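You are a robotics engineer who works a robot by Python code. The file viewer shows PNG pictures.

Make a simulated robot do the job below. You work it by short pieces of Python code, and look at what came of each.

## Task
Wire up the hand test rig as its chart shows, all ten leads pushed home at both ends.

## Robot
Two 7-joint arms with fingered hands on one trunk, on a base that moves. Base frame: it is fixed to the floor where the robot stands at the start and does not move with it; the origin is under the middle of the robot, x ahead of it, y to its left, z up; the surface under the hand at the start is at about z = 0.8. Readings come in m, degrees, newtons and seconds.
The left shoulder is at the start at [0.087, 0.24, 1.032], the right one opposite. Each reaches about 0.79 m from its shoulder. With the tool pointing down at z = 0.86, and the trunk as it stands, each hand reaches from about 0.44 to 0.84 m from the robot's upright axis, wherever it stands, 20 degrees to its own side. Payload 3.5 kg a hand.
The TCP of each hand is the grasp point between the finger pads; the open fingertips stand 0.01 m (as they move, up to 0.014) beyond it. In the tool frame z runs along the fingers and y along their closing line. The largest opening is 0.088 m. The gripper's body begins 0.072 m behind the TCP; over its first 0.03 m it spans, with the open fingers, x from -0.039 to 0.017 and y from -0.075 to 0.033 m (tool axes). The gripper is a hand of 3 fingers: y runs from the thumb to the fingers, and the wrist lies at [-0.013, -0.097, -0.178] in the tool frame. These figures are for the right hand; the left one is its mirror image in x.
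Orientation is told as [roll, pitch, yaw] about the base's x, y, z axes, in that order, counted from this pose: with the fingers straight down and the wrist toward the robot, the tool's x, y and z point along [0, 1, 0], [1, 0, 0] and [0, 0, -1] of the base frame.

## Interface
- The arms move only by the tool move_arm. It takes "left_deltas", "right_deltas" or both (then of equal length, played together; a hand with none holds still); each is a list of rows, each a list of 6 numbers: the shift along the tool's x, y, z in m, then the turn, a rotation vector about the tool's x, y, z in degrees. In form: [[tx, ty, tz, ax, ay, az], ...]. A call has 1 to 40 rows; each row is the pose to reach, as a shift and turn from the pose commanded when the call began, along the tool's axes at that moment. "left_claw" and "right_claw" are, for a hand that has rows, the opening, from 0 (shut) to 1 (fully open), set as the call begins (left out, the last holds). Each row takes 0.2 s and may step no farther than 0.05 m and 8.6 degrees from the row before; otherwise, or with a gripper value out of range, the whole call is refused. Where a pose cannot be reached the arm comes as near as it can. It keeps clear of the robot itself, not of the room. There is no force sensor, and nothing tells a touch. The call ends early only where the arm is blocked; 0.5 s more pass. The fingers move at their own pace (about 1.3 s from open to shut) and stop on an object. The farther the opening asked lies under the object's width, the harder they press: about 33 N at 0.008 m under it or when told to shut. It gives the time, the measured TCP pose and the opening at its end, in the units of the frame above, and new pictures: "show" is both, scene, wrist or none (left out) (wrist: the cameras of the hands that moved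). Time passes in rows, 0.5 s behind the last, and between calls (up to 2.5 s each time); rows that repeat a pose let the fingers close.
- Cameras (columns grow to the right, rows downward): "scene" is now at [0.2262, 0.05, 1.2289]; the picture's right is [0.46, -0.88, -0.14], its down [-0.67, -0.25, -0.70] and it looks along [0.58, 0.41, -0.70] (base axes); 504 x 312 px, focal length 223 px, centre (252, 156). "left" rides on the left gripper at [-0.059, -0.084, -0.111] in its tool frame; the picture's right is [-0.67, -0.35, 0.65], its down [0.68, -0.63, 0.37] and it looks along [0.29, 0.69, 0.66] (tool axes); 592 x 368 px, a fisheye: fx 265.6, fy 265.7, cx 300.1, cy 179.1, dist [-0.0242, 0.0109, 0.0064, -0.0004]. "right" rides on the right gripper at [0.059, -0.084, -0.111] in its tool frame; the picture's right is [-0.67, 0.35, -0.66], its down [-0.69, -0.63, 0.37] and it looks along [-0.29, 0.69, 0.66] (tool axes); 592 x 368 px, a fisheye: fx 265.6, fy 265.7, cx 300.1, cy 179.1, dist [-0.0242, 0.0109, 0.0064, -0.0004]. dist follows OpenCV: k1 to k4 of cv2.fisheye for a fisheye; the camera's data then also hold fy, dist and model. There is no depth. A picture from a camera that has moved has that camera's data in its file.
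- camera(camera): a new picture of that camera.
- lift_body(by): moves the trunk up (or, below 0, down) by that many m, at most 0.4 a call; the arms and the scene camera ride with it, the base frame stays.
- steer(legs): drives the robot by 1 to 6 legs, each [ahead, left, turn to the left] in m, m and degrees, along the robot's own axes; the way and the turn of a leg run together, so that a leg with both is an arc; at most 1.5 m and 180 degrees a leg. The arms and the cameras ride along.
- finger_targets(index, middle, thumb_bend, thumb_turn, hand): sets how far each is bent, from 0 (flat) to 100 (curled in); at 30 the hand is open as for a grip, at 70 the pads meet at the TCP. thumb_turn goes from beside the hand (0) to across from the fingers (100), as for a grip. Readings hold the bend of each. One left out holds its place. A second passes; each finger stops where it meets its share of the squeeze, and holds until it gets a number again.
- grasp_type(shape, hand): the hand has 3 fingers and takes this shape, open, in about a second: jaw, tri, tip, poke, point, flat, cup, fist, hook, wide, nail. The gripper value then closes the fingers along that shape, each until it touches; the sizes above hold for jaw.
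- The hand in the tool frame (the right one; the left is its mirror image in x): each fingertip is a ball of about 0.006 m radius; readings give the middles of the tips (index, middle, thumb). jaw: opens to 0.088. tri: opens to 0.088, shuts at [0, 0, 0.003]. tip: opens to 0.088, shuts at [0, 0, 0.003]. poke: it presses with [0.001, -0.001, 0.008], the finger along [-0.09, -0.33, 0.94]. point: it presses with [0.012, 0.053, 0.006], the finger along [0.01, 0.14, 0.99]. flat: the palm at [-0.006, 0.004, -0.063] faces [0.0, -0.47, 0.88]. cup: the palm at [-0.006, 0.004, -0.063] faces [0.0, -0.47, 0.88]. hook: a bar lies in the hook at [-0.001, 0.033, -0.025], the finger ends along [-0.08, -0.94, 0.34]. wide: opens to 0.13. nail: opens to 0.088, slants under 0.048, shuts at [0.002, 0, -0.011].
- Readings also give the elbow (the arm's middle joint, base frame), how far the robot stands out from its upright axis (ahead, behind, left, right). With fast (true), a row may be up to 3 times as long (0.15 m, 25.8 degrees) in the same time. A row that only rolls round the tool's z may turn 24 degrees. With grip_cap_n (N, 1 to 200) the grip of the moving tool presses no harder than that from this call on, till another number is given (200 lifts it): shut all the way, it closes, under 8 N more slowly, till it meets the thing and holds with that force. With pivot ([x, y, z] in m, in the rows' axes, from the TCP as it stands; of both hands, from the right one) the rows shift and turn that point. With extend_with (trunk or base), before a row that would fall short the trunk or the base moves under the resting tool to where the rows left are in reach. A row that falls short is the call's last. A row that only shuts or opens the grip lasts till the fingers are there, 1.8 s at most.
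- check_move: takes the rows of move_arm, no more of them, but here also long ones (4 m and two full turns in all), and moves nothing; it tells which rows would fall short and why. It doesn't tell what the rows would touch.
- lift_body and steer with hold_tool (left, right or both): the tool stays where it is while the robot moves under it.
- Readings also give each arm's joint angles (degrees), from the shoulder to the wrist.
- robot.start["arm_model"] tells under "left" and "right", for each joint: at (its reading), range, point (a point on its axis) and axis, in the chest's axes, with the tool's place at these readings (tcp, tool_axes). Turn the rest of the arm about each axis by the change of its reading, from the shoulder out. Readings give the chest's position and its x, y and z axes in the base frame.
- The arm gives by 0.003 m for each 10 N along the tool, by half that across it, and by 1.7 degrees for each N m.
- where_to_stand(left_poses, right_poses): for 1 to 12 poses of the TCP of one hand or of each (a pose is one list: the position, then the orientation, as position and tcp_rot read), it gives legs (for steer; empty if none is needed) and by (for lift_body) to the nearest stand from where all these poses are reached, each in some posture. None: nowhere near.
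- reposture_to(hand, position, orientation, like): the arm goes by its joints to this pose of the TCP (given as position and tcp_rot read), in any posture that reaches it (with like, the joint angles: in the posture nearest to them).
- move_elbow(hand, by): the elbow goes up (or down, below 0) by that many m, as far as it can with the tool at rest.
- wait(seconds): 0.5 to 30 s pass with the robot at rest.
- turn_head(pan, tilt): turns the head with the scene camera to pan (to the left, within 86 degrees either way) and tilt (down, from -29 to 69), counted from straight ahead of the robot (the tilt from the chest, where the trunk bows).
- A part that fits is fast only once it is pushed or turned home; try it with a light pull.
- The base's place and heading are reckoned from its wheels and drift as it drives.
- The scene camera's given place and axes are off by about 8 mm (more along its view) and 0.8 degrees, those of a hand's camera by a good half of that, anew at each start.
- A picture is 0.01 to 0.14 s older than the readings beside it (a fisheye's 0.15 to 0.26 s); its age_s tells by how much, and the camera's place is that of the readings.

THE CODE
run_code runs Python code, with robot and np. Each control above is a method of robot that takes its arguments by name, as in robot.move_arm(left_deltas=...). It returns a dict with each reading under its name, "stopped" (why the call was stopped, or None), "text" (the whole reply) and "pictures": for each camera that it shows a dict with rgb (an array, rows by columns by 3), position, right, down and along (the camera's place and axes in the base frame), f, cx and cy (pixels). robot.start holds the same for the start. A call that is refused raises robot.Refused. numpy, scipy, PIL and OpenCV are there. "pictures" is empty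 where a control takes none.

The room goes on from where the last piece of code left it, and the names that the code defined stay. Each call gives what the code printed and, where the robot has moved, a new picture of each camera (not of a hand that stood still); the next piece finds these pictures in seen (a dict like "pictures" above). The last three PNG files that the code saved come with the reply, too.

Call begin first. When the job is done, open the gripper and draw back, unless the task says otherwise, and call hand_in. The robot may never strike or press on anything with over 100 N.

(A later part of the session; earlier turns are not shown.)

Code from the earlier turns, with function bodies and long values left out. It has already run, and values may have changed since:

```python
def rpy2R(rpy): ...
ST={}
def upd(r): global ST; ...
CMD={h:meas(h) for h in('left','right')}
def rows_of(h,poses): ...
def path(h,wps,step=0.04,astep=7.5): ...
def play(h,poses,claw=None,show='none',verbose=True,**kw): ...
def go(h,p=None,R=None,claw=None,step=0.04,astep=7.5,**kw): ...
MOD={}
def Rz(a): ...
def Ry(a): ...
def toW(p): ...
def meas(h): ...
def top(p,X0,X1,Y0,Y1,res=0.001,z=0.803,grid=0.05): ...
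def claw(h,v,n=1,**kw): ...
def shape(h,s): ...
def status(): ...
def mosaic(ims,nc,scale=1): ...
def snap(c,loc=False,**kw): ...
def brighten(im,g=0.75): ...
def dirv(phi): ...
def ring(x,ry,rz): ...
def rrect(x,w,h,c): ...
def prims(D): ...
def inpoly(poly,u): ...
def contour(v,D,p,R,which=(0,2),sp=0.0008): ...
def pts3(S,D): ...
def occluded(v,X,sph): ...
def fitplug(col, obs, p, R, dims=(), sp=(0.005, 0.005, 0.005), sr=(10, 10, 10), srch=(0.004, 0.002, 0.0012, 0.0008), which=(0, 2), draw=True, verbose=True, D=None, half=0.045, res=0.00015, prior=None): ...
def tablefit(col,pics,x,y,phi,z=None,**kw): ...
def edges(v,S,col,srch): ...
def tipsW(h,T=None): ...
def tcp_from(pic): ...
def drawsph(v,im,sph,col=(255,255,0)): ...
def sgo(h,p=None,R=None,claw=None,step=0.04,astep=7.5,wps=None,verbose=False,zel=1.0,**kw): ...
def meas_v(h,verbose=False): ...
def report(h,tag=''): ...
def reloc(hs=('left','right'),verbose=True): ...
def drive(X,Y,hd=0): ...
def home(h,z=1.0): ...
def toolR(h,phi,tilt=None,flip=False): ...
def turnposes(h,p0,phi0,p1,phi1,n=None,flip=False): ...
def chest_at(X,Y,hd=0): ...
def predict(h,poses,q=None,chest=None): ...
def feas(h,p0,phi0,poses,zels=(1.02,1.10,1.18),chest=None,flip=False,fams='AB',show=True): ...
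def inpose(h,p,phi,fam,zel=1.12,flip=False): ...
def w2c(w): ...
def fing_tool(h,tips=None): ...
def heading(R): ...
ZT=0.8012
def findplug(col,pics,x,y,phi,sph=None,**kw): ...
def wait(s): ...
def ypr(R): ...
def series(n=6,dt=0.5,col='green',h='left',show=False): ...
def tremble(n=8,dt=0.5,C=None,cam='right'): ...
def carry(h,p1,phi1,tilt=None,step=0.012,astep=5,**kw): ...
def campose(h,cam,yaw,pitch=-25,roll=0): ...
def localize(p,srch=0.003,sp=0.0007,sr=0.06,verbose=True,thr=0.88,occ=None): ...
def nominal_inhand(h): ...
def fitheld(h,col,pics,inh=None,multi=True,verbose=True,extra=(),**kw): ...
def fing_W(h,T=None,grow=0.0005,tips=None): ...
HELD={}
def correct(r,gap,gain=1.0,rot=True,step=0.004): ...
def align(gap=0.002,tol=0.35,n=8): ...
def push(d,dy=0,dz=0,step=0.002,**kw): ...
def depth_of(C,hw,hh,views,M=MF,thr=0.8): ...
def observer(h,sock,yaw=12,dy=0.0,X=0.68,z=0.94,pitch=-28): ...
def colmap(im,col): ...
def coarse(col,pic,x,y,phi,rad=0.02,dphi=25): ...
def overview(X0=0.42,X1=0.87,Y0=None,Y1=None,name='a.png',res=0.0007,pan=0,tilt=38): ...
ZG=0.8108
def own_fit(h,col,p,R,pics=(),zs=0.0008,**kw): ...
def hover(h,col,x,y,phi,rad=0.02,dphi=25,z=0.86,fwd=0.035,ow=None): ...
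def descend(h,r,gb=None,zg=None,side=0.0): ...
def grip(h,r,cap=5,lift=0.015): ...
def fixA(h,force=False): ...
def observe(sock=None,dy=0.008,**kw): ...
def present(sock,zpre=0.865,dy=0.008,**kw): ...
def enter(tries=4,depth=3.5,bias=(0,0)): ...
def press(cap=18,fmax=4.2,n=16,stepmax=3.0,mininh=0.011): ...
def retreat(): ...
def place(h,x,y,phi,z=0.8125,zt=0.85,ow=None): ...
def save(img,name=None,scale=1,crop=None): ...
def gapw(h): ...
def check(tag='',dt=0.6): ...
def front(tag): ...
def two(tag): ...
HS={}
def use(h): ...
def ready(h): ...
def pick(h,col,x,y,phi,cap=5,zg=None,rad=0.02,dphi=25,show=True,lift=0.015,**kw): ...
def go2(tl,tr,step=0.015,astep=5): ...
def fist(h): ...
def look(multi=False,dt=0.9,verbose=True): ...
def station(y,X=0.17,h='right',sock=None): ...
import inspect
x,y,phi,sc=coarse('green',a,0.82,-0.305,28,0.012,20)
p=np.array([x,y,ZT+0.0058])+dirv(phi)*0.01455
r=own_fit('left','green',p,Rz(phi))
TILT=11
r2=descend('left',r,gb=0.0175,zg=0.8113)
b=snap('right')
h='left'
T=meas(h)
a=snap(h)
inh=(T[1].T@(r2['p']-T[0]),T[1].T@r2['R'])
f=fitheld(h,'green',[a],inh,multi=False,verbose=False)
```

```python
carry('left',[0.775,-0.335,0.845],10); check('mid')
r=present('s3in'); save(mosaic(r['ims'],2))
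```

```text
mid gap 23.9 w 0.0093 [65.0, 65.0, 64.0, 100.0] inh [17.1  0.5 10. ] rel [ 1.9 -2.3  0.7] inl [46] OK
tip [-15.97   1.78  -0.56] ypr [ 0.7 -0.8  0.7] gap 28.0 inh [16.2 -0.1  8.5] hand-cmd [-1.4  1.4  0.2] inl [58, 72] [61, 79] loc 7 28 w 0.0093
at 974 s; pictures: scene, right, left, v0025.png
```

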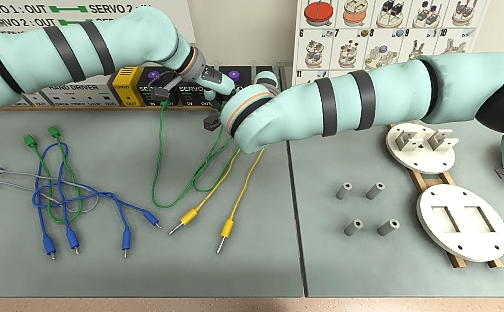

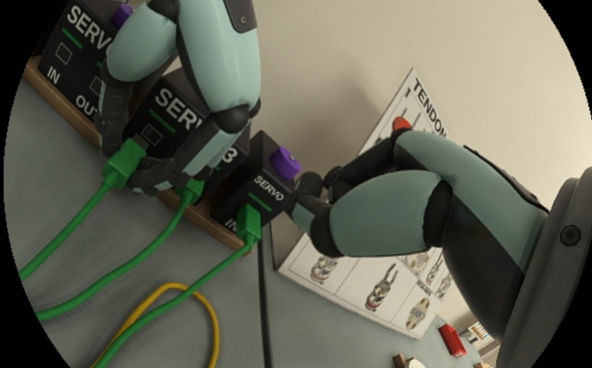

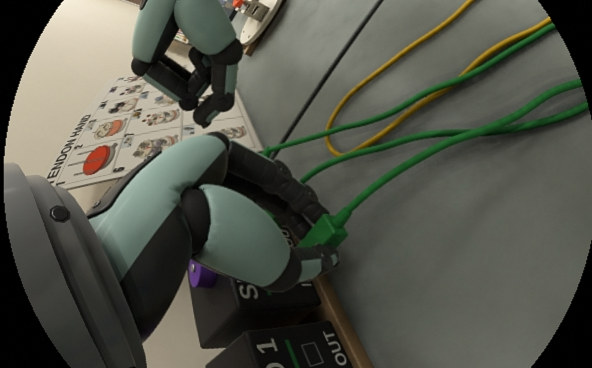

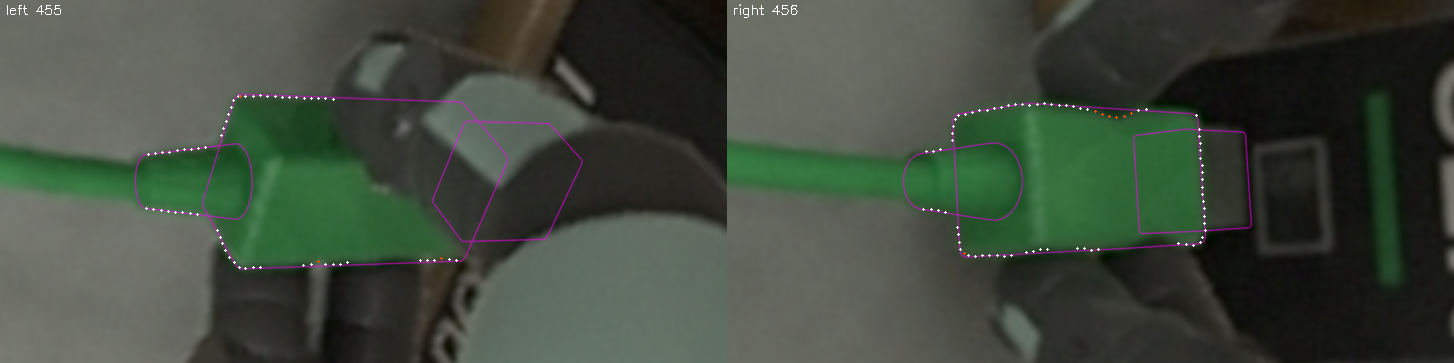

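```python
ok=enter(); print(ok)
if ok:
    g=press(); print('gap',g)
save(mosaic(HELD['r']['ims'],2))
```

```text
tip [-5.43  0.84 -0.99] ypr [0.6 0.1 0.7] gap 17.4 inh [15.8 -0.6  8.4] hand-cmd [-1.6  1.8 -0.8] inl [53, 75] [59, 82] loc 5 32 w 0.0095
tip [-1.41  0.46 -0.34] ypr [0.6 0.  0.5] gap 13.4 inh [15.9 -0.5  8.5] hand-cmd [-1.1  2.1 -0.8] inl [53, 67] [59, 74] loc 6 32 w 0.0095
tip [-1.67  1.83  0.27] ypr [ 3.  -1.3 -1.1] gap 13.7 inh [15.8 -1.4  8.1] hand-cmd [-0.5  2.4 -1.1] inl [55, 76] [64, 83] loc 6 32 w 0.0089
tip [-1.05 -1.15  0.95] ypr [-1.5  0.3  1.3] gap 13.0 inh [16.2 -0.7  8.2] hand-cmd [0.1 2.2 0.1] inl [56, 67] [61, 74] loc 8 32 w 0.009
tip [-1.59 -0.45 -0.46] ypr [-0.3  0.2  0.9] gap 13.6 inh [16.2 -0.7  8.3] hand-cmd [ 0.4  2.1 -0.7] inl [54, 69] [60, 77] loc 5 32 w 0.009
tip [-2.2  -0.07 -0.07] ypr [-0.1 -0.2  0.7] gap 14.2 inh [16.2 -0.8  8.2] hand-cmd [ 0.2  2.1 -0.7] inl [55, 68] [61, 77] loc 6 32 w 0.009
tip [ 2.2  -0.34  0.41] ypr [ 1.3  1.2 -0.2] gap 9.8 inh [15.1 -1.   8.4] hand-cmd [-1.   1.3  0.4] inl [54, 65] [61, 76] loc 7 32 w 0.0091
True
tip [ 2.35 -0.33  0.49] ypr [2.5 1.5 0.4] gap 9.6 inh [15.1 -0.7  8. ] hand-cmd [-0.8  1.3  0.2] inl [44, 58] [53, 70] loc 7 33 w 0.0089
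tip [ 5.38 -0.29  0.2 ] ypr [1.4 0.6 0.9] gap 6.6 inh [15.3 -0.3  7.8] hand-cmd [-1.6  1.4 -0.3] inl [47, 57] [54, 69] loc 9 33 w 0.009
tip [ 6.5  -0.25  0.04] ypr [2.  1.7 0.7] gap 5.5 inh [14.8 -0.6  7.8] hand-cmd [-2.9  0.8  0.1] inl [47, 57] [56, 68] loc 10 35 w 0.009
tip [ 9.94 -0.19  0.46] ypr [1.1 0.8 0.4] gap 2.1 inh [15.1 -0.2  7.5] hand-cmd [-2.7  1.   0.2] inl [51, 49] [56, 64] loc 9 35 w 0.009
tip [11.34 -0.29  0.19] ypr [0.8 0.5 0.4] gap 0.7 inh [15.  -0.1  7.5] hand-cmd [-4.1  0.8  0.1] inl [46, 50] [57, 65] loc 10 36 w 0.009
tip [11.5  -0.6   0.18] ypr [0.  0.7 0.4] gap 0.5 inh [14.1  0.1  7.6] hand-cmd [-4.3  0.7  0.5] inl [48, 38] [55, 51] loc 10 36 w 0.0085
bottomed, gap 0.49 defl 4.5
tip [11.48 -0.14  0.38] ypr [ 0.1 -0.3  0.1] gap 0.5 inh [13.2 -0.1  6.7] hand-cmd [ 0.3  0.9 -0.3] inl [77, 41] [88, 44] loc 9 32 w 0.0215
gap 0.521120516243756
at 998 s; pictures: scene, left, v0026.png
```

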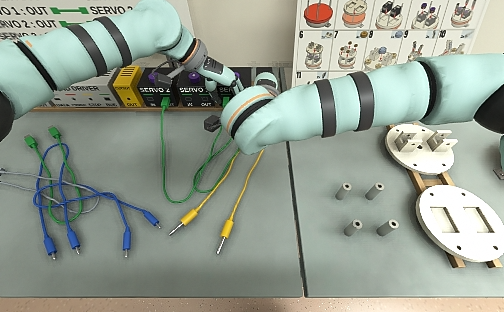

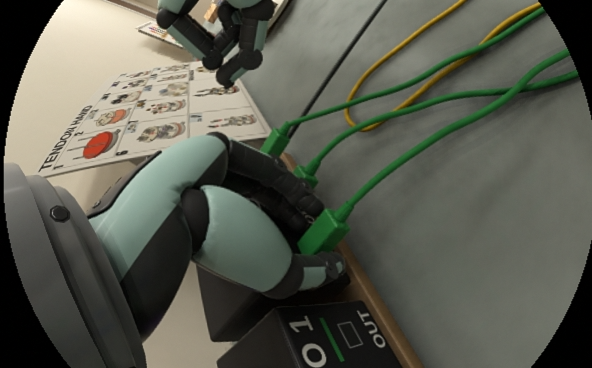

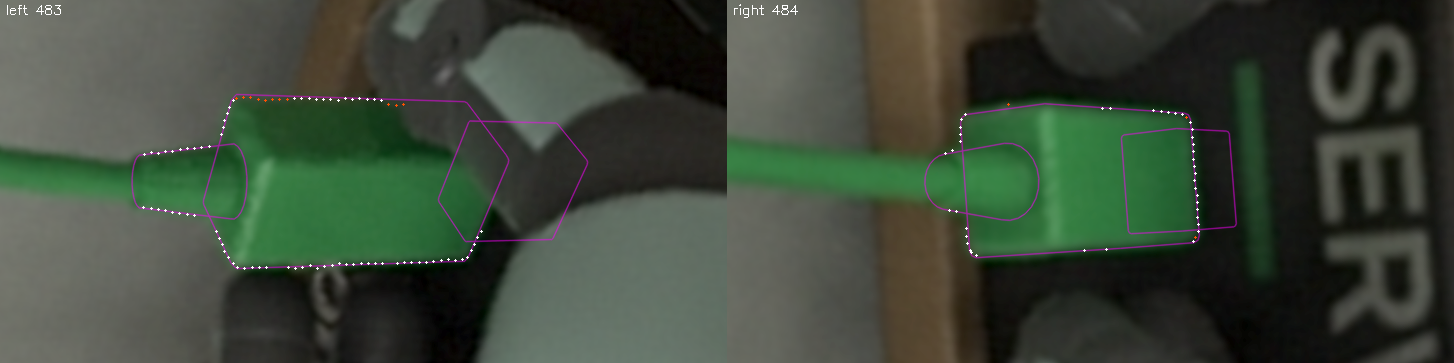

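```python
f=retreat(); TILT=4; HELD.clear(); HS.clear()
for h in('right','left'): sgo(h,*home(h))
status()
drive(0.17,0.10,0); 
s=overview(Y0=-0.42,Y1=0.56,res=0.0007)
```

```text
SEATED s3in [-0.4  -0.22  0.2 ] [ 0.  -0.1 -0.3] [73, 50] [77, 50]
left [ 0.6503 -0.2112  0.9986] [  0.1 -15.  -25.1] cmderr [-0.6  0.9 -1.4] w 0.0215 tri q [121.4, 106.1, -86.4, 138.3, 93.6, -54.2, 60.1] elb [0.346 0.083 1.142]
right [ 0.6506 -0.6537  1.0012] [ -0.2 -15.   25.3] cmderr [-0.3 -1.6  1.2] w 0.0001 fist q [104.9, 107.5, -68.3, 138.3, 96.1, -55.5, 59.2] elb [ 0.344 -0.944  1.137]
base [ 0.1709 -0.4321  0.4826] chest [ 0.2307 -0.4327  1.0348] t 1007.0
at 1011 s; pictures: scene, right, left, v0027.png
```

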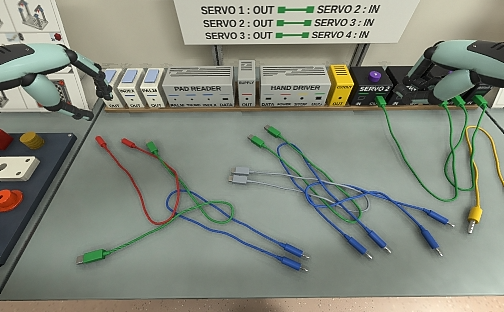

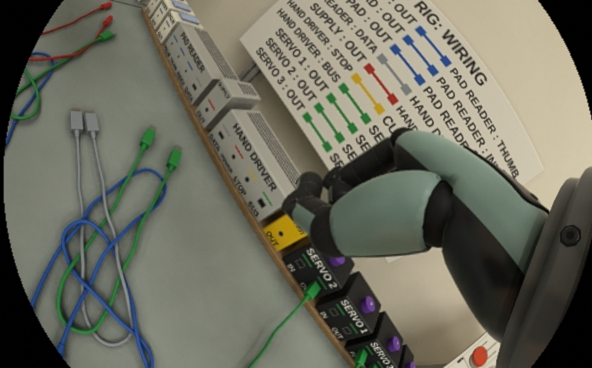

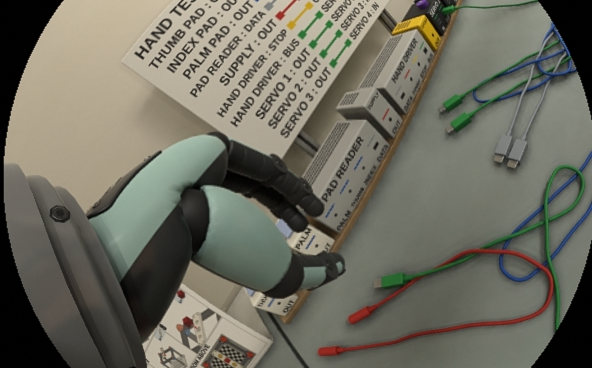

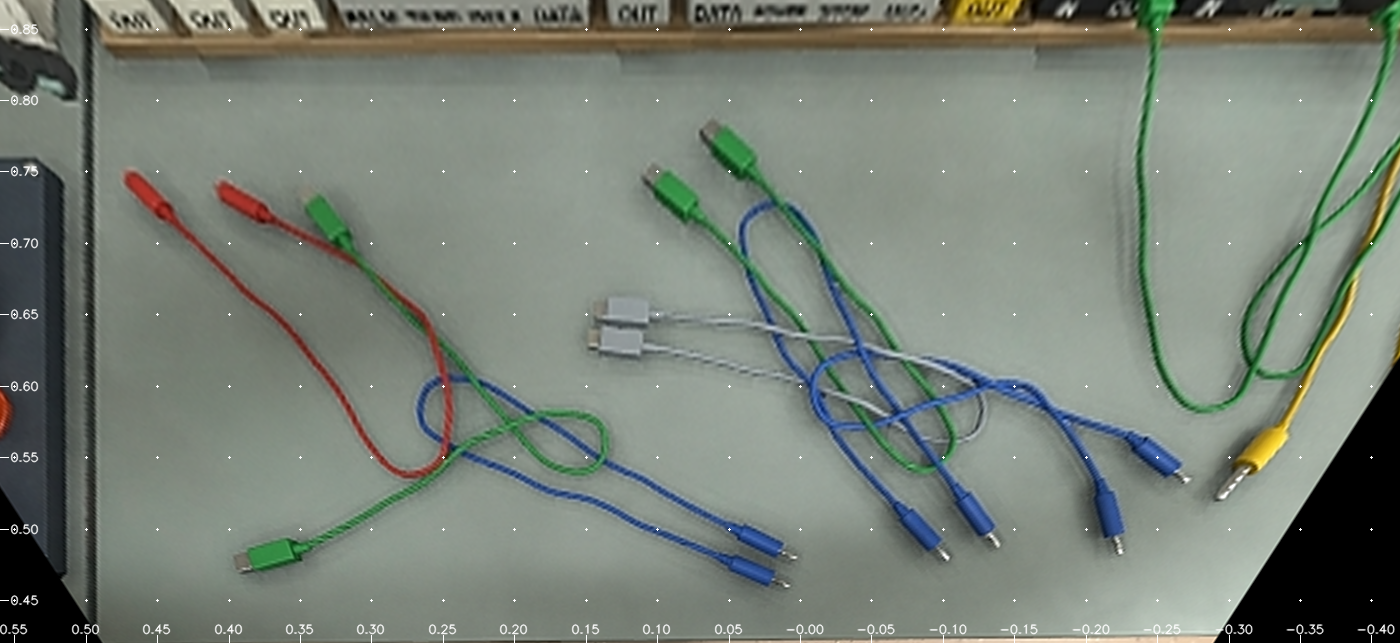

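```python
sgo('right',[0.73,0.0,0.92],rpy2R([0,-22,-12])); reloc(('right',))
PP=[]
for (X,Y) in [(0.64,0.0),(0.58,-0.06)]:
    p_,R_=campose('right',[X,Y,0.97],0,-5)
    sgo('right',p_,R_); wait(0.9); a=snap('right',True); PP.append(a); print(meas('right')[0])
save(mosaic([brighten(top(a,0.50,0.76,-0.20,0.10,0.0004,z=0.805)) for a in PP],2))
```

```text
loc right 488 n 59 / 59 face 25 med 0.06 d mm [4.  5.7 0.6] deg [-0.02  0.04  0.06] sd [0.06 0.14 0.12]
reloc: base [ 0.1698  0.0978 -0.0174] -> [0.1738 0.1029 0.0467]
loc right 489 n 86 / 86 face 62 med 0.06 d mm [-0.9  0.   0.5] deg [ 0.07  0.09 -0.01] sd [0.05 0.11 0.1 ]
[ 0.7259 -0.0579  0.8748]
loc right 490 n 81 / 81 face 63 med 0.03 d mm [-2.6  0.4 -0. ] deg [0.03 0.04 0.01] sd [0.07 0.16 0.14]
[ 0.6682 -0.1188  0.8749]
at 1017 s; pictures: scene, right, v0028.png
```

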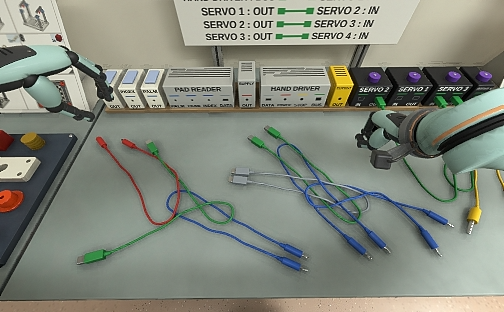

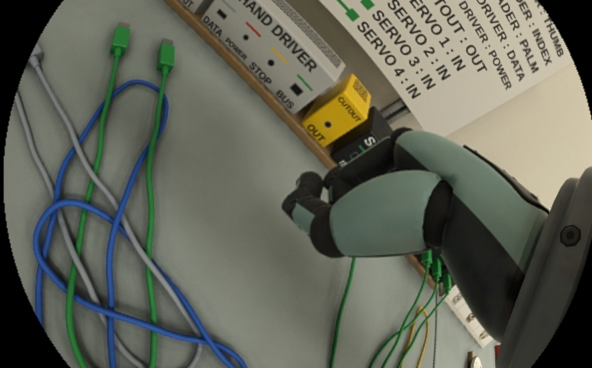

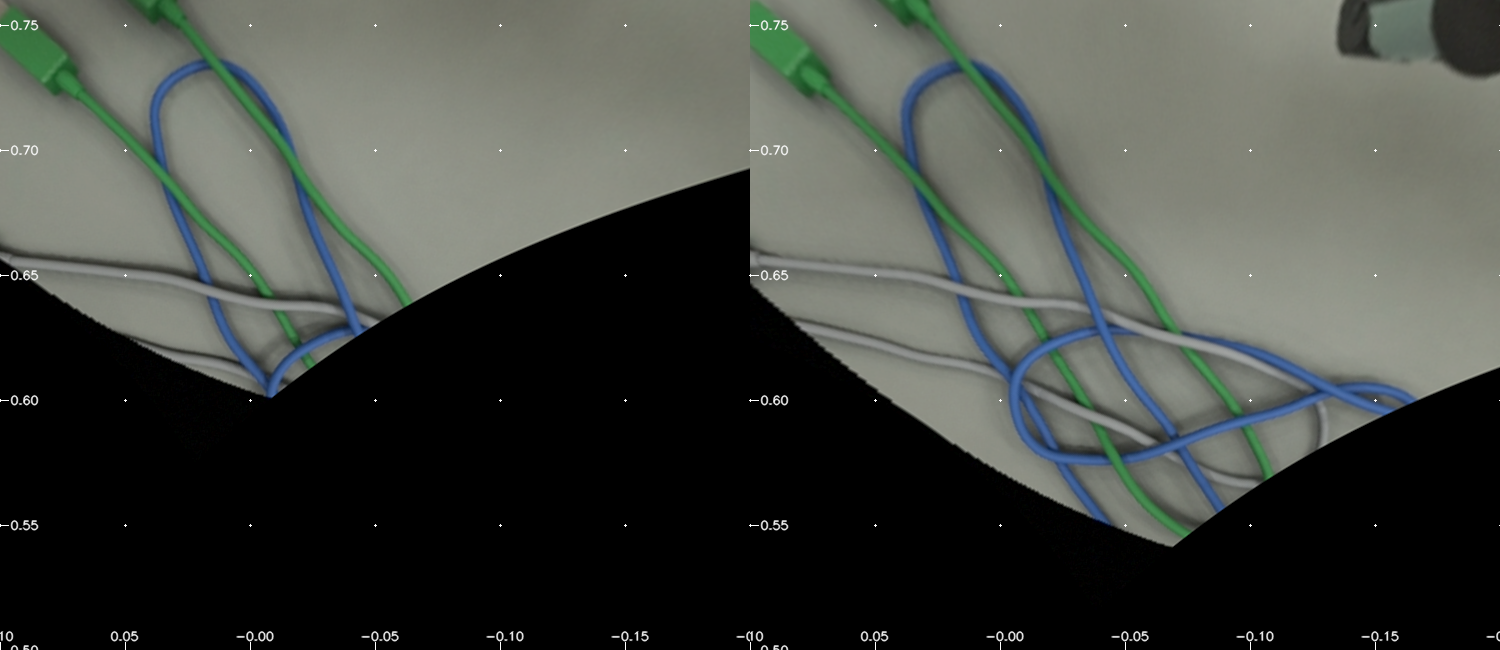

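```python
PP=[]
for (X,Y,Z,pt) in [(0.52,-0.08,0.96,10),(0.50,-0.13,0.96,10)]:
    p_,R_=campose('right',[X,Y,Z],0,pt); print(p_)
    sgo('right',p_,R_); wait(0.9); a=snap('right'); PP.append(a); print(meas('right')[0])
save(brighten(top(PP[0],0.47,0.68,-0.26,0.06,0.00025,z=0.805)))
save(brighten(top(PP[1],0.47,0.68,-0.26,0.06,0.00025,z=0.805)))
```

```text
[ 0.5795 -0.1385  0.8443]
!! right stopped: stopped in row 1 (right hand): the arm was blocked; the commanded pose is now the measured one err 0.0071 0.3
time_s: 1021.5
left_position: [0.4656, 0.7055, 0.9981]
left_tcp_rot: [0.0, -14.9, -8.6]
left_gripper_width: 0.0215
left_shape: tri
left_bend: [60.0, 59.0, 60.0, 100.0]
left_fingertips: [[-0.0071, 0.0164, 0.0028], [0.0078, 0.0179, 0.0043], [-0.0006, -0.0192, 0.0028]]
left_joint angles: [123.3, 106.0, -88.6, 138.2, 93.5, -53.9, 59.9]
left_elbow: [0.0907, 0.8985, 1.142]
right_position: [0.5318, 0.2452, 0.8491]
right_tcp_rot: [-0.1, 9.7, 16.7]
right_gripper_width: 0.0001
right_shape: fist
right_bend: [100.0, 100.0, 86.0, 84.0]
right_fingertips: [[0.0046, -0.0047, -0.0483], [-0.0079, -0.0058, -0.04
Traceback (most recent call last):
  File "code114", line 4, in <module>
    sgo('right',p_,R_); wait(0.9); a=snap('right'); PP.append(a); print(meas('right')[0])
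    ~~~^^^^^^^^^^^^^^^
  File "code33", line 17, in sgo
    if r['stopped']: raise RuntimeError('stopped')
                     ^^^^^^^^^^^^^^^^^^^^^^^^^^^^^
RuntimeError: stopped
at 1022 s; pictures: scene, right
```

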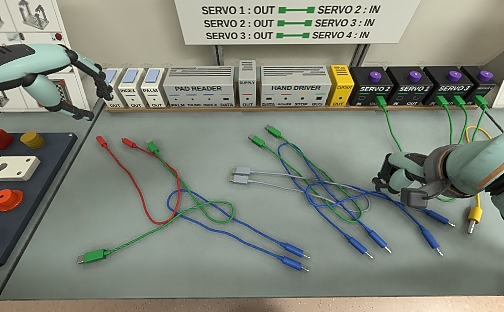

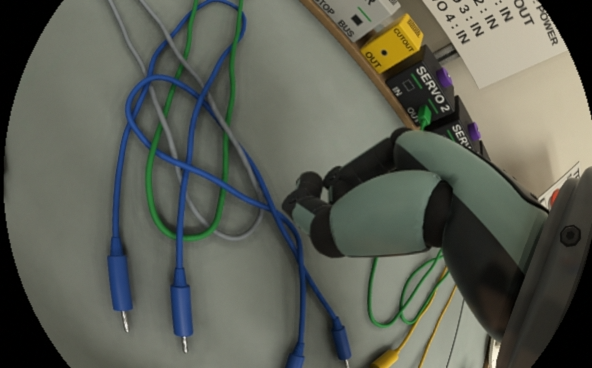

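```python
status(); print(MOD['right']['rng'])
a=snap('right')
save(brighten(top(a,0.47,0.68,-0.26,0.06,0.00025,z=0.805)))
```

```text
left [0.6546 0.3226 0.9981] [  0.  -14.9 -25.5] cmderr [ 0.1  0.8 -1. ] w 0.0215 tri q [123.3, 106.0, -88.6, 138.2, 93.5, -53.9, 59.9] elb [0.352 0.616 1.142]
right [ 0.5845 -0.1371  0.8491] [-0.1  9.7 -0.2] cmderr [0. 0. 0.] w 0.0001 fist q [38.2, 52.3, -3.1, 144.3, 124.5, -159.8, 125.1] elb [ 0.418 -0.35   0.863]
base [0.1738 0.1029 0.0467] chest [0.2331 0.1054 1.0348] t 1021.5
[[ -66.  170.]
 [ -23.  147.]
 [-147.  147.]
 [   2.  144.]
 [-164.  164.]
 [-164.  164.]
 [-172.  172.]]
at 1022 s; pictures: v0029.png
```

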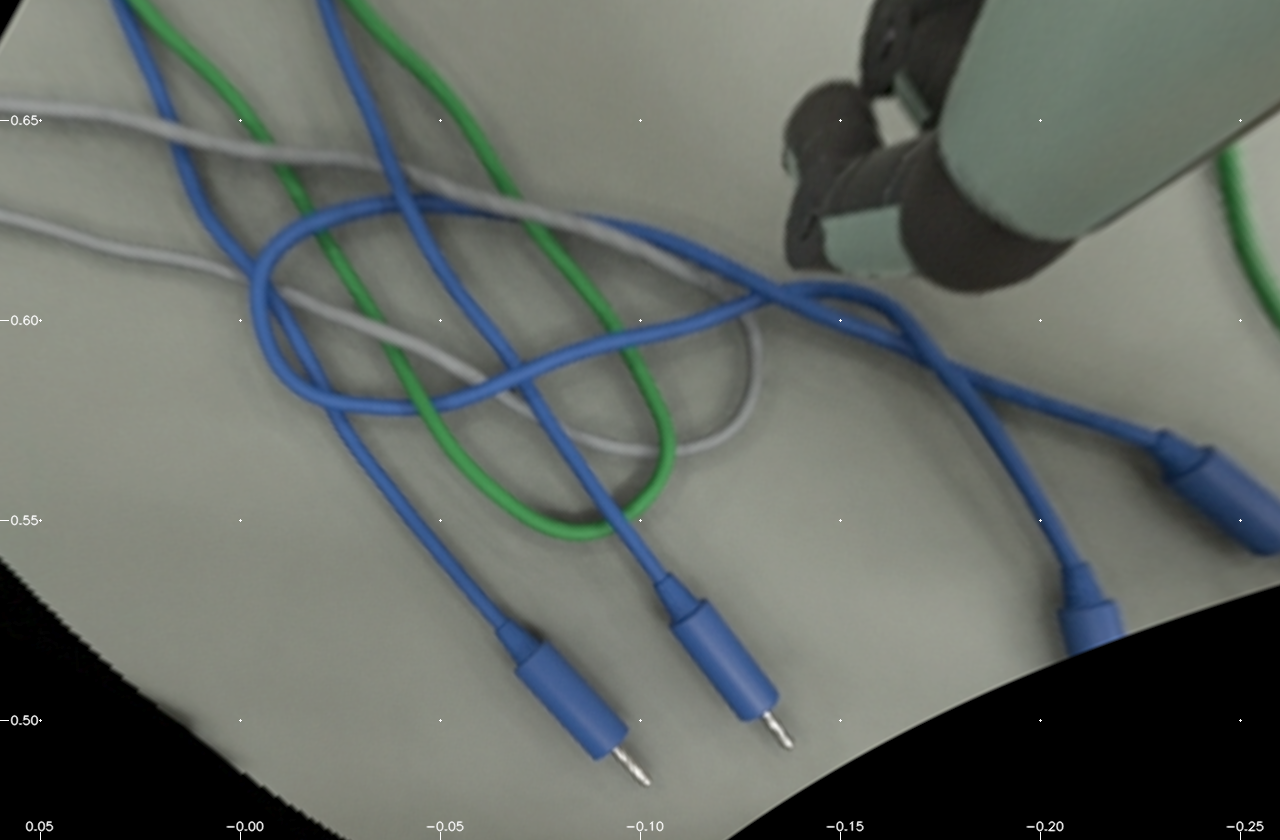

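```python
APILE=a
r=upd(robot.move_elbow(hand='right',by=0.2)); print(r['stopped']); status()
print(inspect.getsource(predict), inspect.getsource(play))
```

```text
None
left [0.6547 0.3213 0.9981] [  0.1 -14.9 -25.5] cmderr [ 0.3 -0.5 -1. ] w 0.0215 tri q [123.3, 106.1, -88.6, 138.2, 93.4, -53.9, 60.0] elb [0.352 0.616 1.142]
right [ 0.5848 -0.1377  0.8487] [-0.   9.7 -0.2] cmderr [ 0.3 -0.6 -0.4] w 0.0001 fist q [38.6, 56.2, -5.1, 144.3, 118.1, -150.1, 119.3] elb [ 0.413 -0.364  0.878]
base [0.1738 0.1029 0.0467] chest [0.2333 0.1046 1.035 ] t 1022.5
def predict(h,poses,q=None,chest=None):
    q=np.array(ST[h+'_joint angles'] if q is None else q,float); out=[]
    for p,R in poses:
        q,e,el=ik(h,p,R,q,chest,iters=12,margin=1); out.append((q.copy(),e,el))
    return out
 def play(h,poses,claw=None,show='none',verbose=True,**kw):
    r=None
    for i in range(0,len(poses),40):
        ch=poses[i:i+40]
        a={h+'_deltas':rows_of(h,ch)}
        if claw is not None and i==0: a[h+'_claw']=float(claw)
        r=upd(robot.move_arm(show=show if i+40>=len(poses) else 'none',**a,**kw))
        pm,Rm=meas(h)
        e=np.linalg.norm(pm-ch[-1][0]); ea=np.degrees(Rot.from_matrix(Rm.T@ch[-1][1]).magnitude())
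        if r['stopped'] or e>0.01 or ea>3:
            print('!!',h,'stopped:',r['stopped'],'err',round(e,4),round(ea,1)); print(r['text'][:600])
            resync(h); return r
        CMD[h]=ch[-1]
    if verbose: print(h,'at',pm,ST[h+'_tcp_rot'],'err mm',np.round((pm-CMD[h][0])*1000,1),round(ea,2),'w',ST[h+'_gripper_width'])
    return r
at 1022 s; pictures: scene
```

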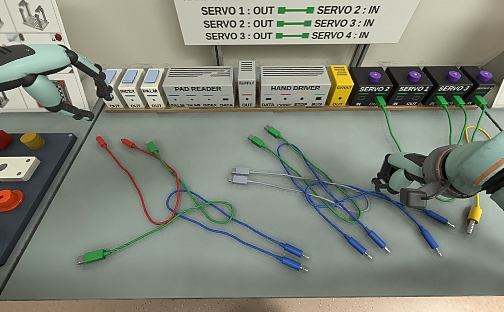

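```python
for p_,pt in [([0.595,-0.14,0.875],5),([0.615,-0.14,0.90],-2),([0.65,-0.14,0.93],-10)]:
    go('right',p_,rpy2R([0,pt,0]),step=0.02,astep=4,verbose=False)
    upd(robot.move_elbow(hand='right',by=0.15)); print(ST['right_joint angles'],toW(ST['right_elbow']))
def sgo(h,p=None,R=None,claw=None,step=0.04,astep=7.5,wps=None,verbose=False,zel=1.0,**kw):
    poses=path(h,wps or [(p,R)],step,astep); r=None
    while poses:
        pr=predict(h,poses[:40]); n=len(pr); z0=toW(ST[h+'_elbow'])[2]
        low=[i for i,a in enumerate(pr) if a[2][2]<zel or abs(a[2][2]-z0)>0.07 or a[0][3]>142]
        if low: n=max(low[0],1) if len(poses)>1 else len(poses)
        t=robot.check_move(**{h+'_deltas':rows_of(h,poses[:n])})['text']
        if not t.startswith('every row'):
            print('NOT REACHABLE',h,t.split('\n')[0]); raise RuntimeError('unreachable')
        r=play(h,poses[:n],claw=claw,verbose=verbose,**kw); claw=None; poses=poses[n:]
        if r['stopped']: raise RuntimeError('stopped')
        z=toW(ST[h+'_elbow'])[2]
        if z<zel+0.025 and (poses or z<zel-0.02):
            upd(robot.move_elbow(hand=h,by=float(1.08-z))); z2=toW(ST[h+'_elbow'])[2]
            if z<0.95: print('low elbow',h,z,z2)
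            if z2<0.96 and poses: raise RuntimeError('elbow too low')
    return r
status()
```

```text
!! right stopped: None err 0.0205 3.8
time_s: 1023.2
left_position: [0.4636, 0.7042, 0.9986]
left_tcp_rot: [0.0, -15.0, -8.6]
left_gripper_width: 0.0215
left_shape: tri
left_bend: [60.0, 59.0, 60.0, 100.0]
left_fingertips: [[-0.0071, 0.0164, 0.0028], [0.0078, 0.0179, 0.0043], [-0.0006, -0.0192, 0.0028]]
left_joint angles: [123.1, 105.9, -88.8, 138.2, 93.1, -53.7, 60.0]
left_elbow: [0.0912, 0.8969, 1.1435]
right_position: [0.534, 0.2436, 0.8565]
right_tcp_rot: [-0.3, 8.8, 16.7]
right_gripper_width: 0.0001
right_shape: fist
right_bend: [100.0, 100.0, 86.0, 84.0]
right_fingertips: [[0.0046, -0.0047, -0.0483], [-0.0079, -0.0058, -0.04
[40.3, 62.2, -7.1, 144.4, 113.3, -140.0, 114.6] [ 0.4152 -0.378   0.9042]
[43.5, 55.0, 0.3, 144.2, 113.8, -149.9, 114.9] [ 0.4327 -0.3555  0.8855]
[58.4, 88.6, -24.6, 142.5, 87.8, -96.8, 101.4] [ 0.4022 -0.4122  1.0465]
left [0.6548 0.3204 0.9986] [  0.1 -14.9 -25.5] cmderr [ 0.4 -1.4 -0.5] w 0.0215 tri q [123.5, 106.1, -88.5, 138.2, 93.7, -54.1, 59.9] elb [0.349 0.617 1.141]
right [ 0.6534 -0.1415  0.9272] [  0.5 -10.   -0.2] cmderr [ 3.4 -1.5 -2.8] w 0.0001 fist q [58.4, 88.6, -24.6, 142.5, 87.8, -96.8, 101.4] elb [ 0.402 -0.412  1.046]
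base [0.1737 0.103  0.0467] chest [0.2336 0.1039 1.0343] t 1028.0
at 1028 s; pictures: scene, right
```

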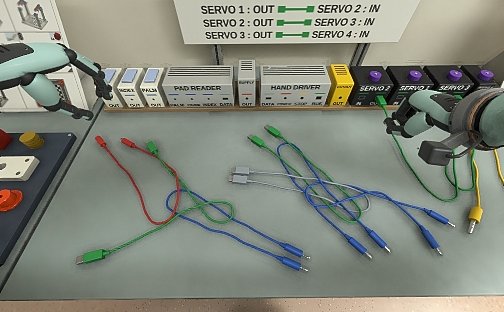

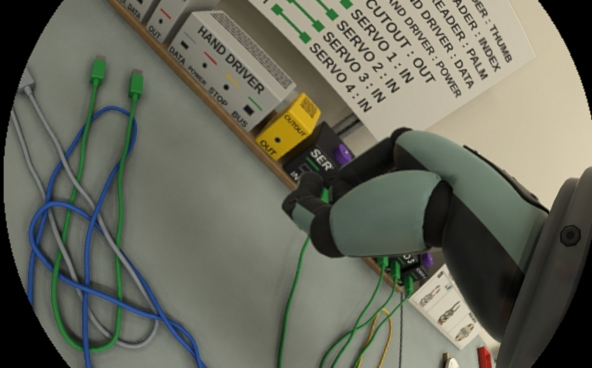

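```python
sgo('right',*home('right'))
h='left'; shape(h,'nail'); ims=[]
for w in (0.048,0.034,0.024,0.016,0.011,0.0):
    claw(h,w2c(w) if w else 0,n=4,verbose=False); wait(0.5)
    print(w,ST[h+'_gripper_width'],ST[h+'_bend'],ST[h+'_fingertips'])
    if w in(0.024,0.011): ims.append(brighten(snap(h)['rgb']))
shape(h,'tri')
for w in (0.024,0.011,0.0):
    claw(h,w2c(w) if w else 0,n=5,verbose=False); wait(0.5)
    print('tri',w,ST[h+'_gripper_width'],ST[h+'_bend'],ST[h+'_fingertips'])
    if w in(0.024,0.011): ims.append(brighten(snap(h)['rgb']))
save(mosaic(ims,2))
```

```text
0.048 0.0497 [53.0, 93.0, 38.0, 100.0] [[-0.0001, 0.0304, -0.0101], [0.0074, -0.0028, -0.0394], [-0.0001, -0.0315, -0.0105]]
0.034 0.0369 [62.0, 93.0, 41.0, 100.0] [[-0.0014, 0.0242, -0.0095], [0.0076, -0.0036, -0.0407], [-0.0013, -0.0248, -0.0122]]
0.024 0.0272 [69.0, 93.0, 50.0, 100.0] [[-0.0015, 0.0191, -0.0107], [0.0072, -0.0025, -0.0392], [-0.0009, -0.0205, -0.0124]]
0.016 0.0183 [72.0, 93.0, 50.0, 100.0] [[-0.002, 0.0147, -0.0103], [0.008, -0.0034, -0.0396], [0.0, -0.0164, -0.0116]]
0.011 0.0126 [72.0, 93.0, 50.0, 100.0] [[-0.002, 0.0143, -0.0101], [0.0078, -0.0029, -0.0399], [-0.0022, -0.0126, -0.0121]]
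0.0 0.0 [76.0, 100.0, 55.0, 100.0] [[-0.0035, 0.0031, -0.0105], [0.0074, -0.0035, -0.0488], [-0.0019, -0.0064, -0.0127]]
tri 0.024 0.0251 [59.0, 58.0, 59.0, 100.0] [[-0.0072, 0.0185, 0.0033], [0.0065, 0.0192, 0.0032], [0.0008, -0.0188, 0.0026]]
tri 0.011 0.0114 [64.0, 64.0, 65.0, 100.0] [[-0.0073, 0.012, 0.0039], [0.0068, 0.0124, 0.003], [-0.0004, -0.0132, 0.0028]]
tri 0.0 0.0 [72.0, 75.0, 72.0, 100.0] [[-0.0044, -0.003, 0.0019], [0.0083, -0.0061, -0.0015], [0.0026, 0.0096, -0.0029]]
at 1052 s; pictures: scene, right, left, v0030.png
```

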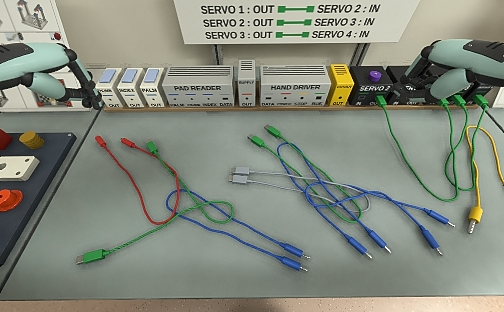

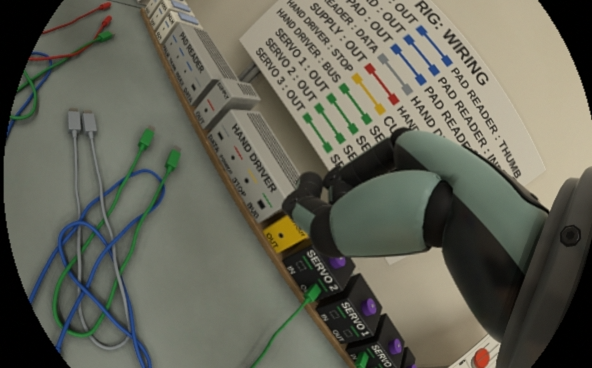

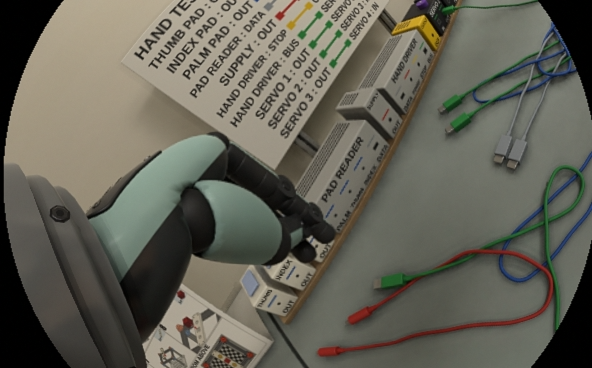

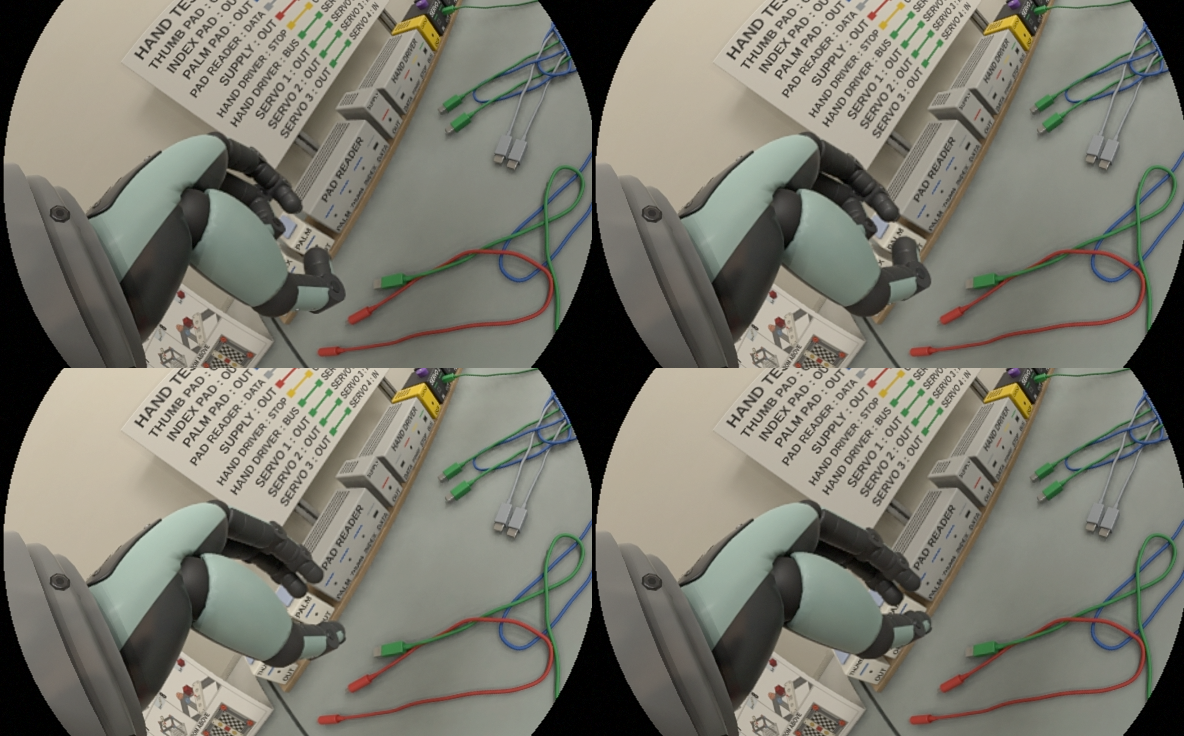

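```python
claw('left',w2c(0.025),n=4,verbose=False)
drive(0.09,-0.02,0)
sgo('right',[0.70,-0.12,0.93],rpy2R([0,-22,-12])); reloc(('right',))
h='right'
for fl,phi0 in((True,-170),(False,-170),(False,190)):
    print('flip',fl,phi0)
    p0=np.array([0.505,-0.21,0.80]); ps=turnposes(h,p0,phi0,[0.55,-0.13,0.95],phi0+30,flip=fl)+turnposes(h,np.array([0.55,-0.13,0.95]),phi0+30,[0.57,-0.06,1.27],phi0+30,flip=fl)
    o=feas(h,p0,phi0,ps,flip=fl); print([(a[0],a[1],round(a[3],3)) for a in o])
s=overview(Y0=-0.42,Y1=0.3,res=0.0007)
```

```text
loc right 496 n 50 / 50 face 23 med 0.05 d mm [-1.9 -0.3  0.1] deg [ 0.03  0.06 -0.02] sd [0.07 0.19 0.17]
reloc: base [ 0.0911 -0.0181 -0.0533] -> [ 0.0892 -0.0182 -0.0781]
flip True -170
[('A', 1.02, np.float64(0.114)), ('A', 1.1, np.float64(0.114)), ('A', 1.18, np.float64(0.114)), ('B', 1.02, np.float64(0.023)), ('B', 1.1, np.float64(0.023)), ('B', 1.18, np.float64(0.023))]
flip False -170
[('A', 1.02, np.float64(0.082)), ('A', 1.1, np.float64(0.082)), ('A', 1.18, np.float64(0.082)), ('B', 1.02, np.float64(0.005)), ('B', 1.1, np.float64(0.005)), ('B', 1.18, np.float64(0.005))]
flip False 190
[('A', 1.02, np.float64(0.082)), ('A', 1.1, np.float64(0.082)), ('A', 1.18, np.float64(0.082)), ('B', 1.02, np.float64(0.005)), ('B', 1.1, np.float64(0.005)), ('B', 1.18, np.float64(0.005))]
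at 1060 s; pictures: scene, right, left, v0031.png
```

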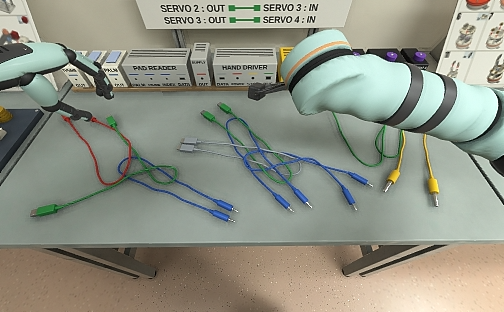

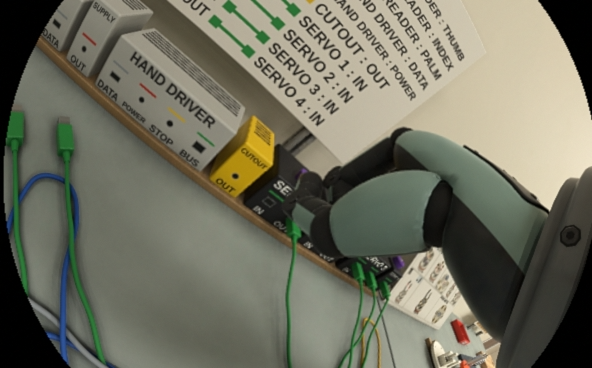

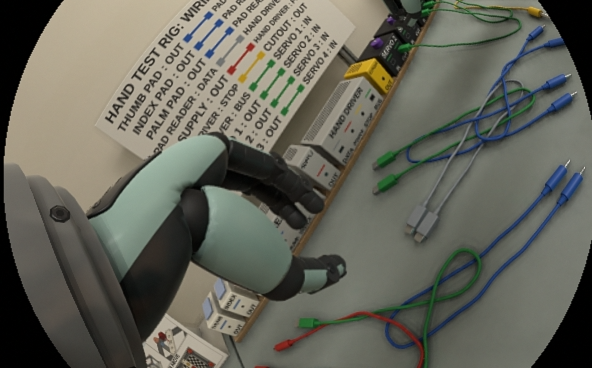

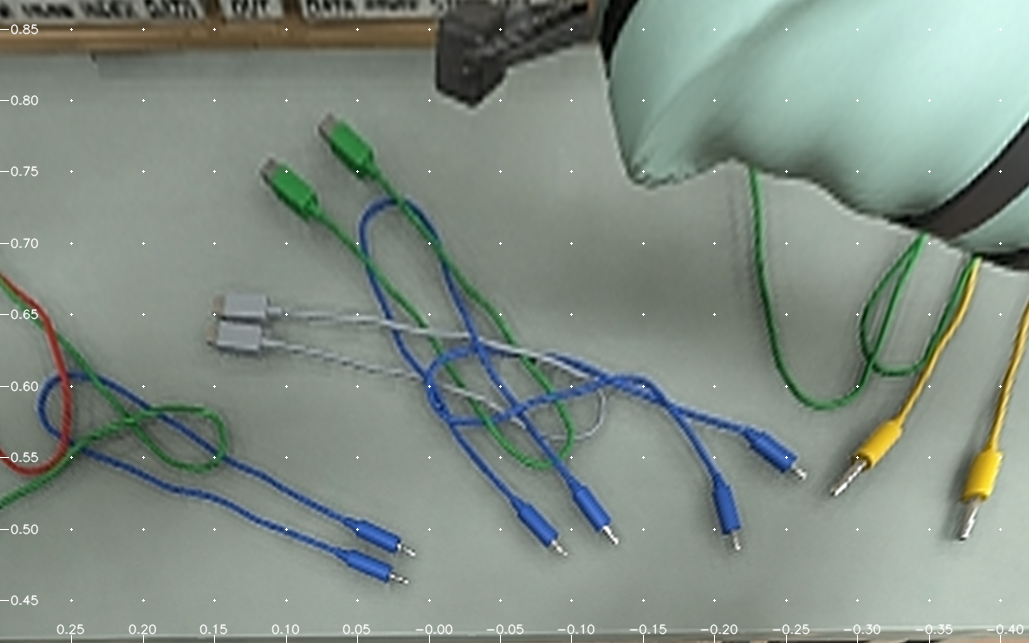

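```python
sgo('right',*home('right'))
h='left'
def haulR(h,phi,up,flip=True):
    # plug heading phi, tip raised by 'up' degrees
    return Rz(phi)@Ry(-up)@Rz(-phi)@toolR(h,phi,tilt=0,flip=flip)
def chain(wp,n=8):
    out=[]
    for a,b in zip(wp[:-1],wp[1:]):
        for i in range(1,n+1):
            t=i/n; v=np.array(a)*(1-t)+np.array(b)*t; out.append((v[:3],v[3],v[4]))
    return out
WP=[(0.505,-0.21,0.797,-170,0),(0.54,-0.21,0.86,-130,10),(0.58,-0.17,0.97,-100,40),(0.60,-0.14,1.15,-90,65),(0.60,-0.14,1.38,-90,80)]
for bx,by in((0.09,-0.30),(0.09,-0.38),(0.12,-0.30),(0.12,-0.22),(0.06,-0.30)):
    ps=[(p,haulR(h,a,u)) for p,a,u in chain(WP)]
    o=feas(h,np.array(WP[0][:3]),-170,ps,flip=True,chest=chest_at(bx,by),fams='A'); print(bx,by,[(a[0],a[1],round(float(a[3]),3)) for a in o])
```

```text
left A 1.02 [ 81.  70. -71. 127. 104. -53.   7.] err 0.0000 margin 11 minelb 1.03 end [123.  83. -48.  86. 141. -65.  98.]
left A 1.1 [ 138.   56. -142.  126. -161.   -7.  -97.] err 0.0002 margin 1 minelb 1.18 end [ 169.   87. -112.   86.  -37.   49. -133.]
left A 1.18 [ 138.   56. -142.  126. -161.   -7.  -97.] err 0.0002 margin 1 minelb 1.18 end [ 169.   87. -112.   86.  -37.   49. -133.]
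0.09 -0.3 [('A', 1.02, 0.0), ('A', 1.1, 0.0), ('A', 1.18, 0.0)]
left A 1.02 [ 65.  82. -56. 127. 117. -57. -12.] err 0.0000 margin 5 minelb 1.03 end [116.  87. -38.  77. 150. -77.  91.]
left A 1.1 [ 102.   86. -101.  128.  123.  -37.  -25.] err 0.0001 margin 1 minelb 1.11 end [139.  93. -74.  78. 163. -68.  80.]
left A 1.18 [ 135.   75. -143.  126.  158.  -19.  -65.] err 0.0002 margin 1 minelb 1.14 end [139.  93. -74.  78. 163. -68.  80.]
0.09 -0.38 [('A', 1.02, 0.0), ('A', 1.1, 0.0), ('A', 1.18, 0.0)]
left A 1.02 [ 80.  72. -71. 134.  98. -52.  13.] err 0.0000 margin 5 minelb 1.03 end [122.  86. -44.  91. 140. -66. 103.]
left A 1.1 [ 138.   59. -141.  133. -161.   -1. -102.] err 0.0002 margin 1 minelb 1.16 end [ 169.   91. -107.   92.  -45.   50. -126.]
left A 1.18 [ 138.   59. -141.  133. -161.   -1. -102.] err 0.0002 margin 1 minelb 1.16 end [ 169.   91. -107.   92.  -45.   50. -126.]
0.12 -0.3 [('A', 1.02, 0.0), ('A', 1.1, 0.0), ('A', 1.18, 0.0)]
left A 1.02 [ 91.  57. -79. 129.  88. -52.  31.] err 0.0000 margin 8 minelb 1.03 end [127.  77. -46.  95. 125. -62. 116.]
left A 1.1 [ 111.   56. -102.  129.   82.  -32.   33.] err 0.0001 margin 8 minelb 1.10 end [141.  82. -68.  96. 133. -52. 108.]
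left A 1.18 [ 132.   48. -125.  128.   56.  -10.   57.] err 0.0000 margin 8 minelb 1.17 end [155.  83. -87.  96. 141. -45.  99.]
0.12 -0.22 [('A', 1.02, 0.0), ('A', 1.1, 0.0), ('A', 1.18, 0.0)]
left A 1.02 [ 83.  68. -72. 121. 109. -53.   1.] err 0.0000 margin 18 minelb 1.03 end [125.  80. -52.  79. 142. -65.  93.]
left A 1.1 [ 137.   54. -142.  120. -161.  -13.  -94.] err 0.0002 margin 1 minelb 1.18 end [ 161.   83. -106.   80.  -37.   50. -137.]
left A 1.18 [ 137.   54. -142.  120. -161.  -13.  -94.] err 0.0002 margin 1 minelb 1.18 end [ 161.   83. -106.   80.  -37.   50. -137.]
0.06 -0.3 [('A', 1.02, 0.0), ('A', 1.1, 0.0), ('A', 1.18, 0.0)]
at 1063 s; pictures: scene, right
```

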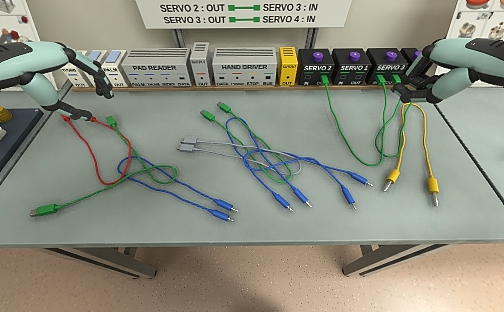

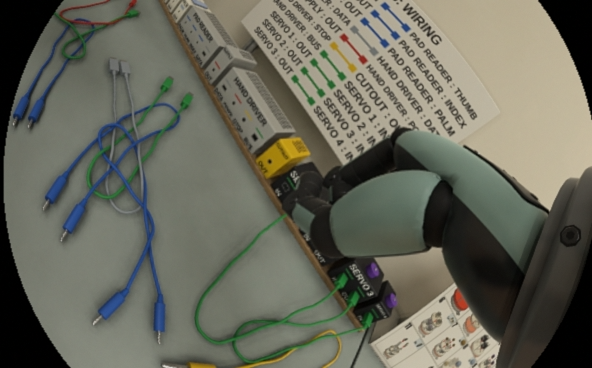

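```python
drive(0.08,-0.25,0)
h='left'
sgo(h,[0.68,-0.12,0.94],rpy2R([0,-22,0])); reloc((h,))
shape(h,'nail'); claw(h,w2c(0.022),n=4,verbose=False)
sgo(h,wps=[([0.56,-0.2,0.90],toolR(h,-170,tilt=0,flip=True)),([0.53,-0.21,0.85],toolR(h,-170,tilt=0,flip=True))]); wait(0.9)
a=snap(h); x,y,phi,sc=coarse('blue',a,0.51,-0.212,-170,0.015,20); print(x,y,phi,sc)
r=own_fit(h,'blue',np.array([x,y,ZT+0.0058])+dirv(phi)*0.0149,Rz(phi)); save(mosaic(r['ims'],1)); status()
```

```text
loc left 498 n 71 / 71 face 24 med 0.08 d mm [-2.5 -3.7 -0.3] deg [ 0.03 -0.05 -0.03] sd [0.06 0.16 0.2 ]
reloc: base [ 0.0829 -0.2368 -0.0781] -> [ 0.0804 -0.2402 -0.1061]
0.5128291640157152 -0.21423513556013554 -162 0.8535859795026882
fit blue p [ 0.4987 -0.218   0.8065] ypr [-166.    -2.5    0.1] sd mm [0.18 0.35 0.67] deg [0.04 1.59 0.87] inl [102] of [102] {}
left [ 0.5304 -0.2077  0.8473] [ -0.1   0.1 -79.8] cmderr [ 0.4  2.3 -2.7] w 0.0236 nail q [109.5, 62.4, -93.2, 120.6, 106.4, -40.6, 9.5] elb [0.443 0.153 1.117]
right [ 0.5582 -0.4627  1.0008] [  0.3 -14.9  25.2] cmderr [ 0.5 -1.7 -0.5] w 0.0001 fist q [54.0, 95.1, -11.4, 135.8, 99.3, -70.7, 62.0] elb [ 0.28  -0.768  1.081]
base [ 0.0804 -0.2402 -0.1061] chest [ 0.1377 -0.2438  1.0403] t 1076.5
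at 1076 s; pictures: scene, right, left, v0032.png
```

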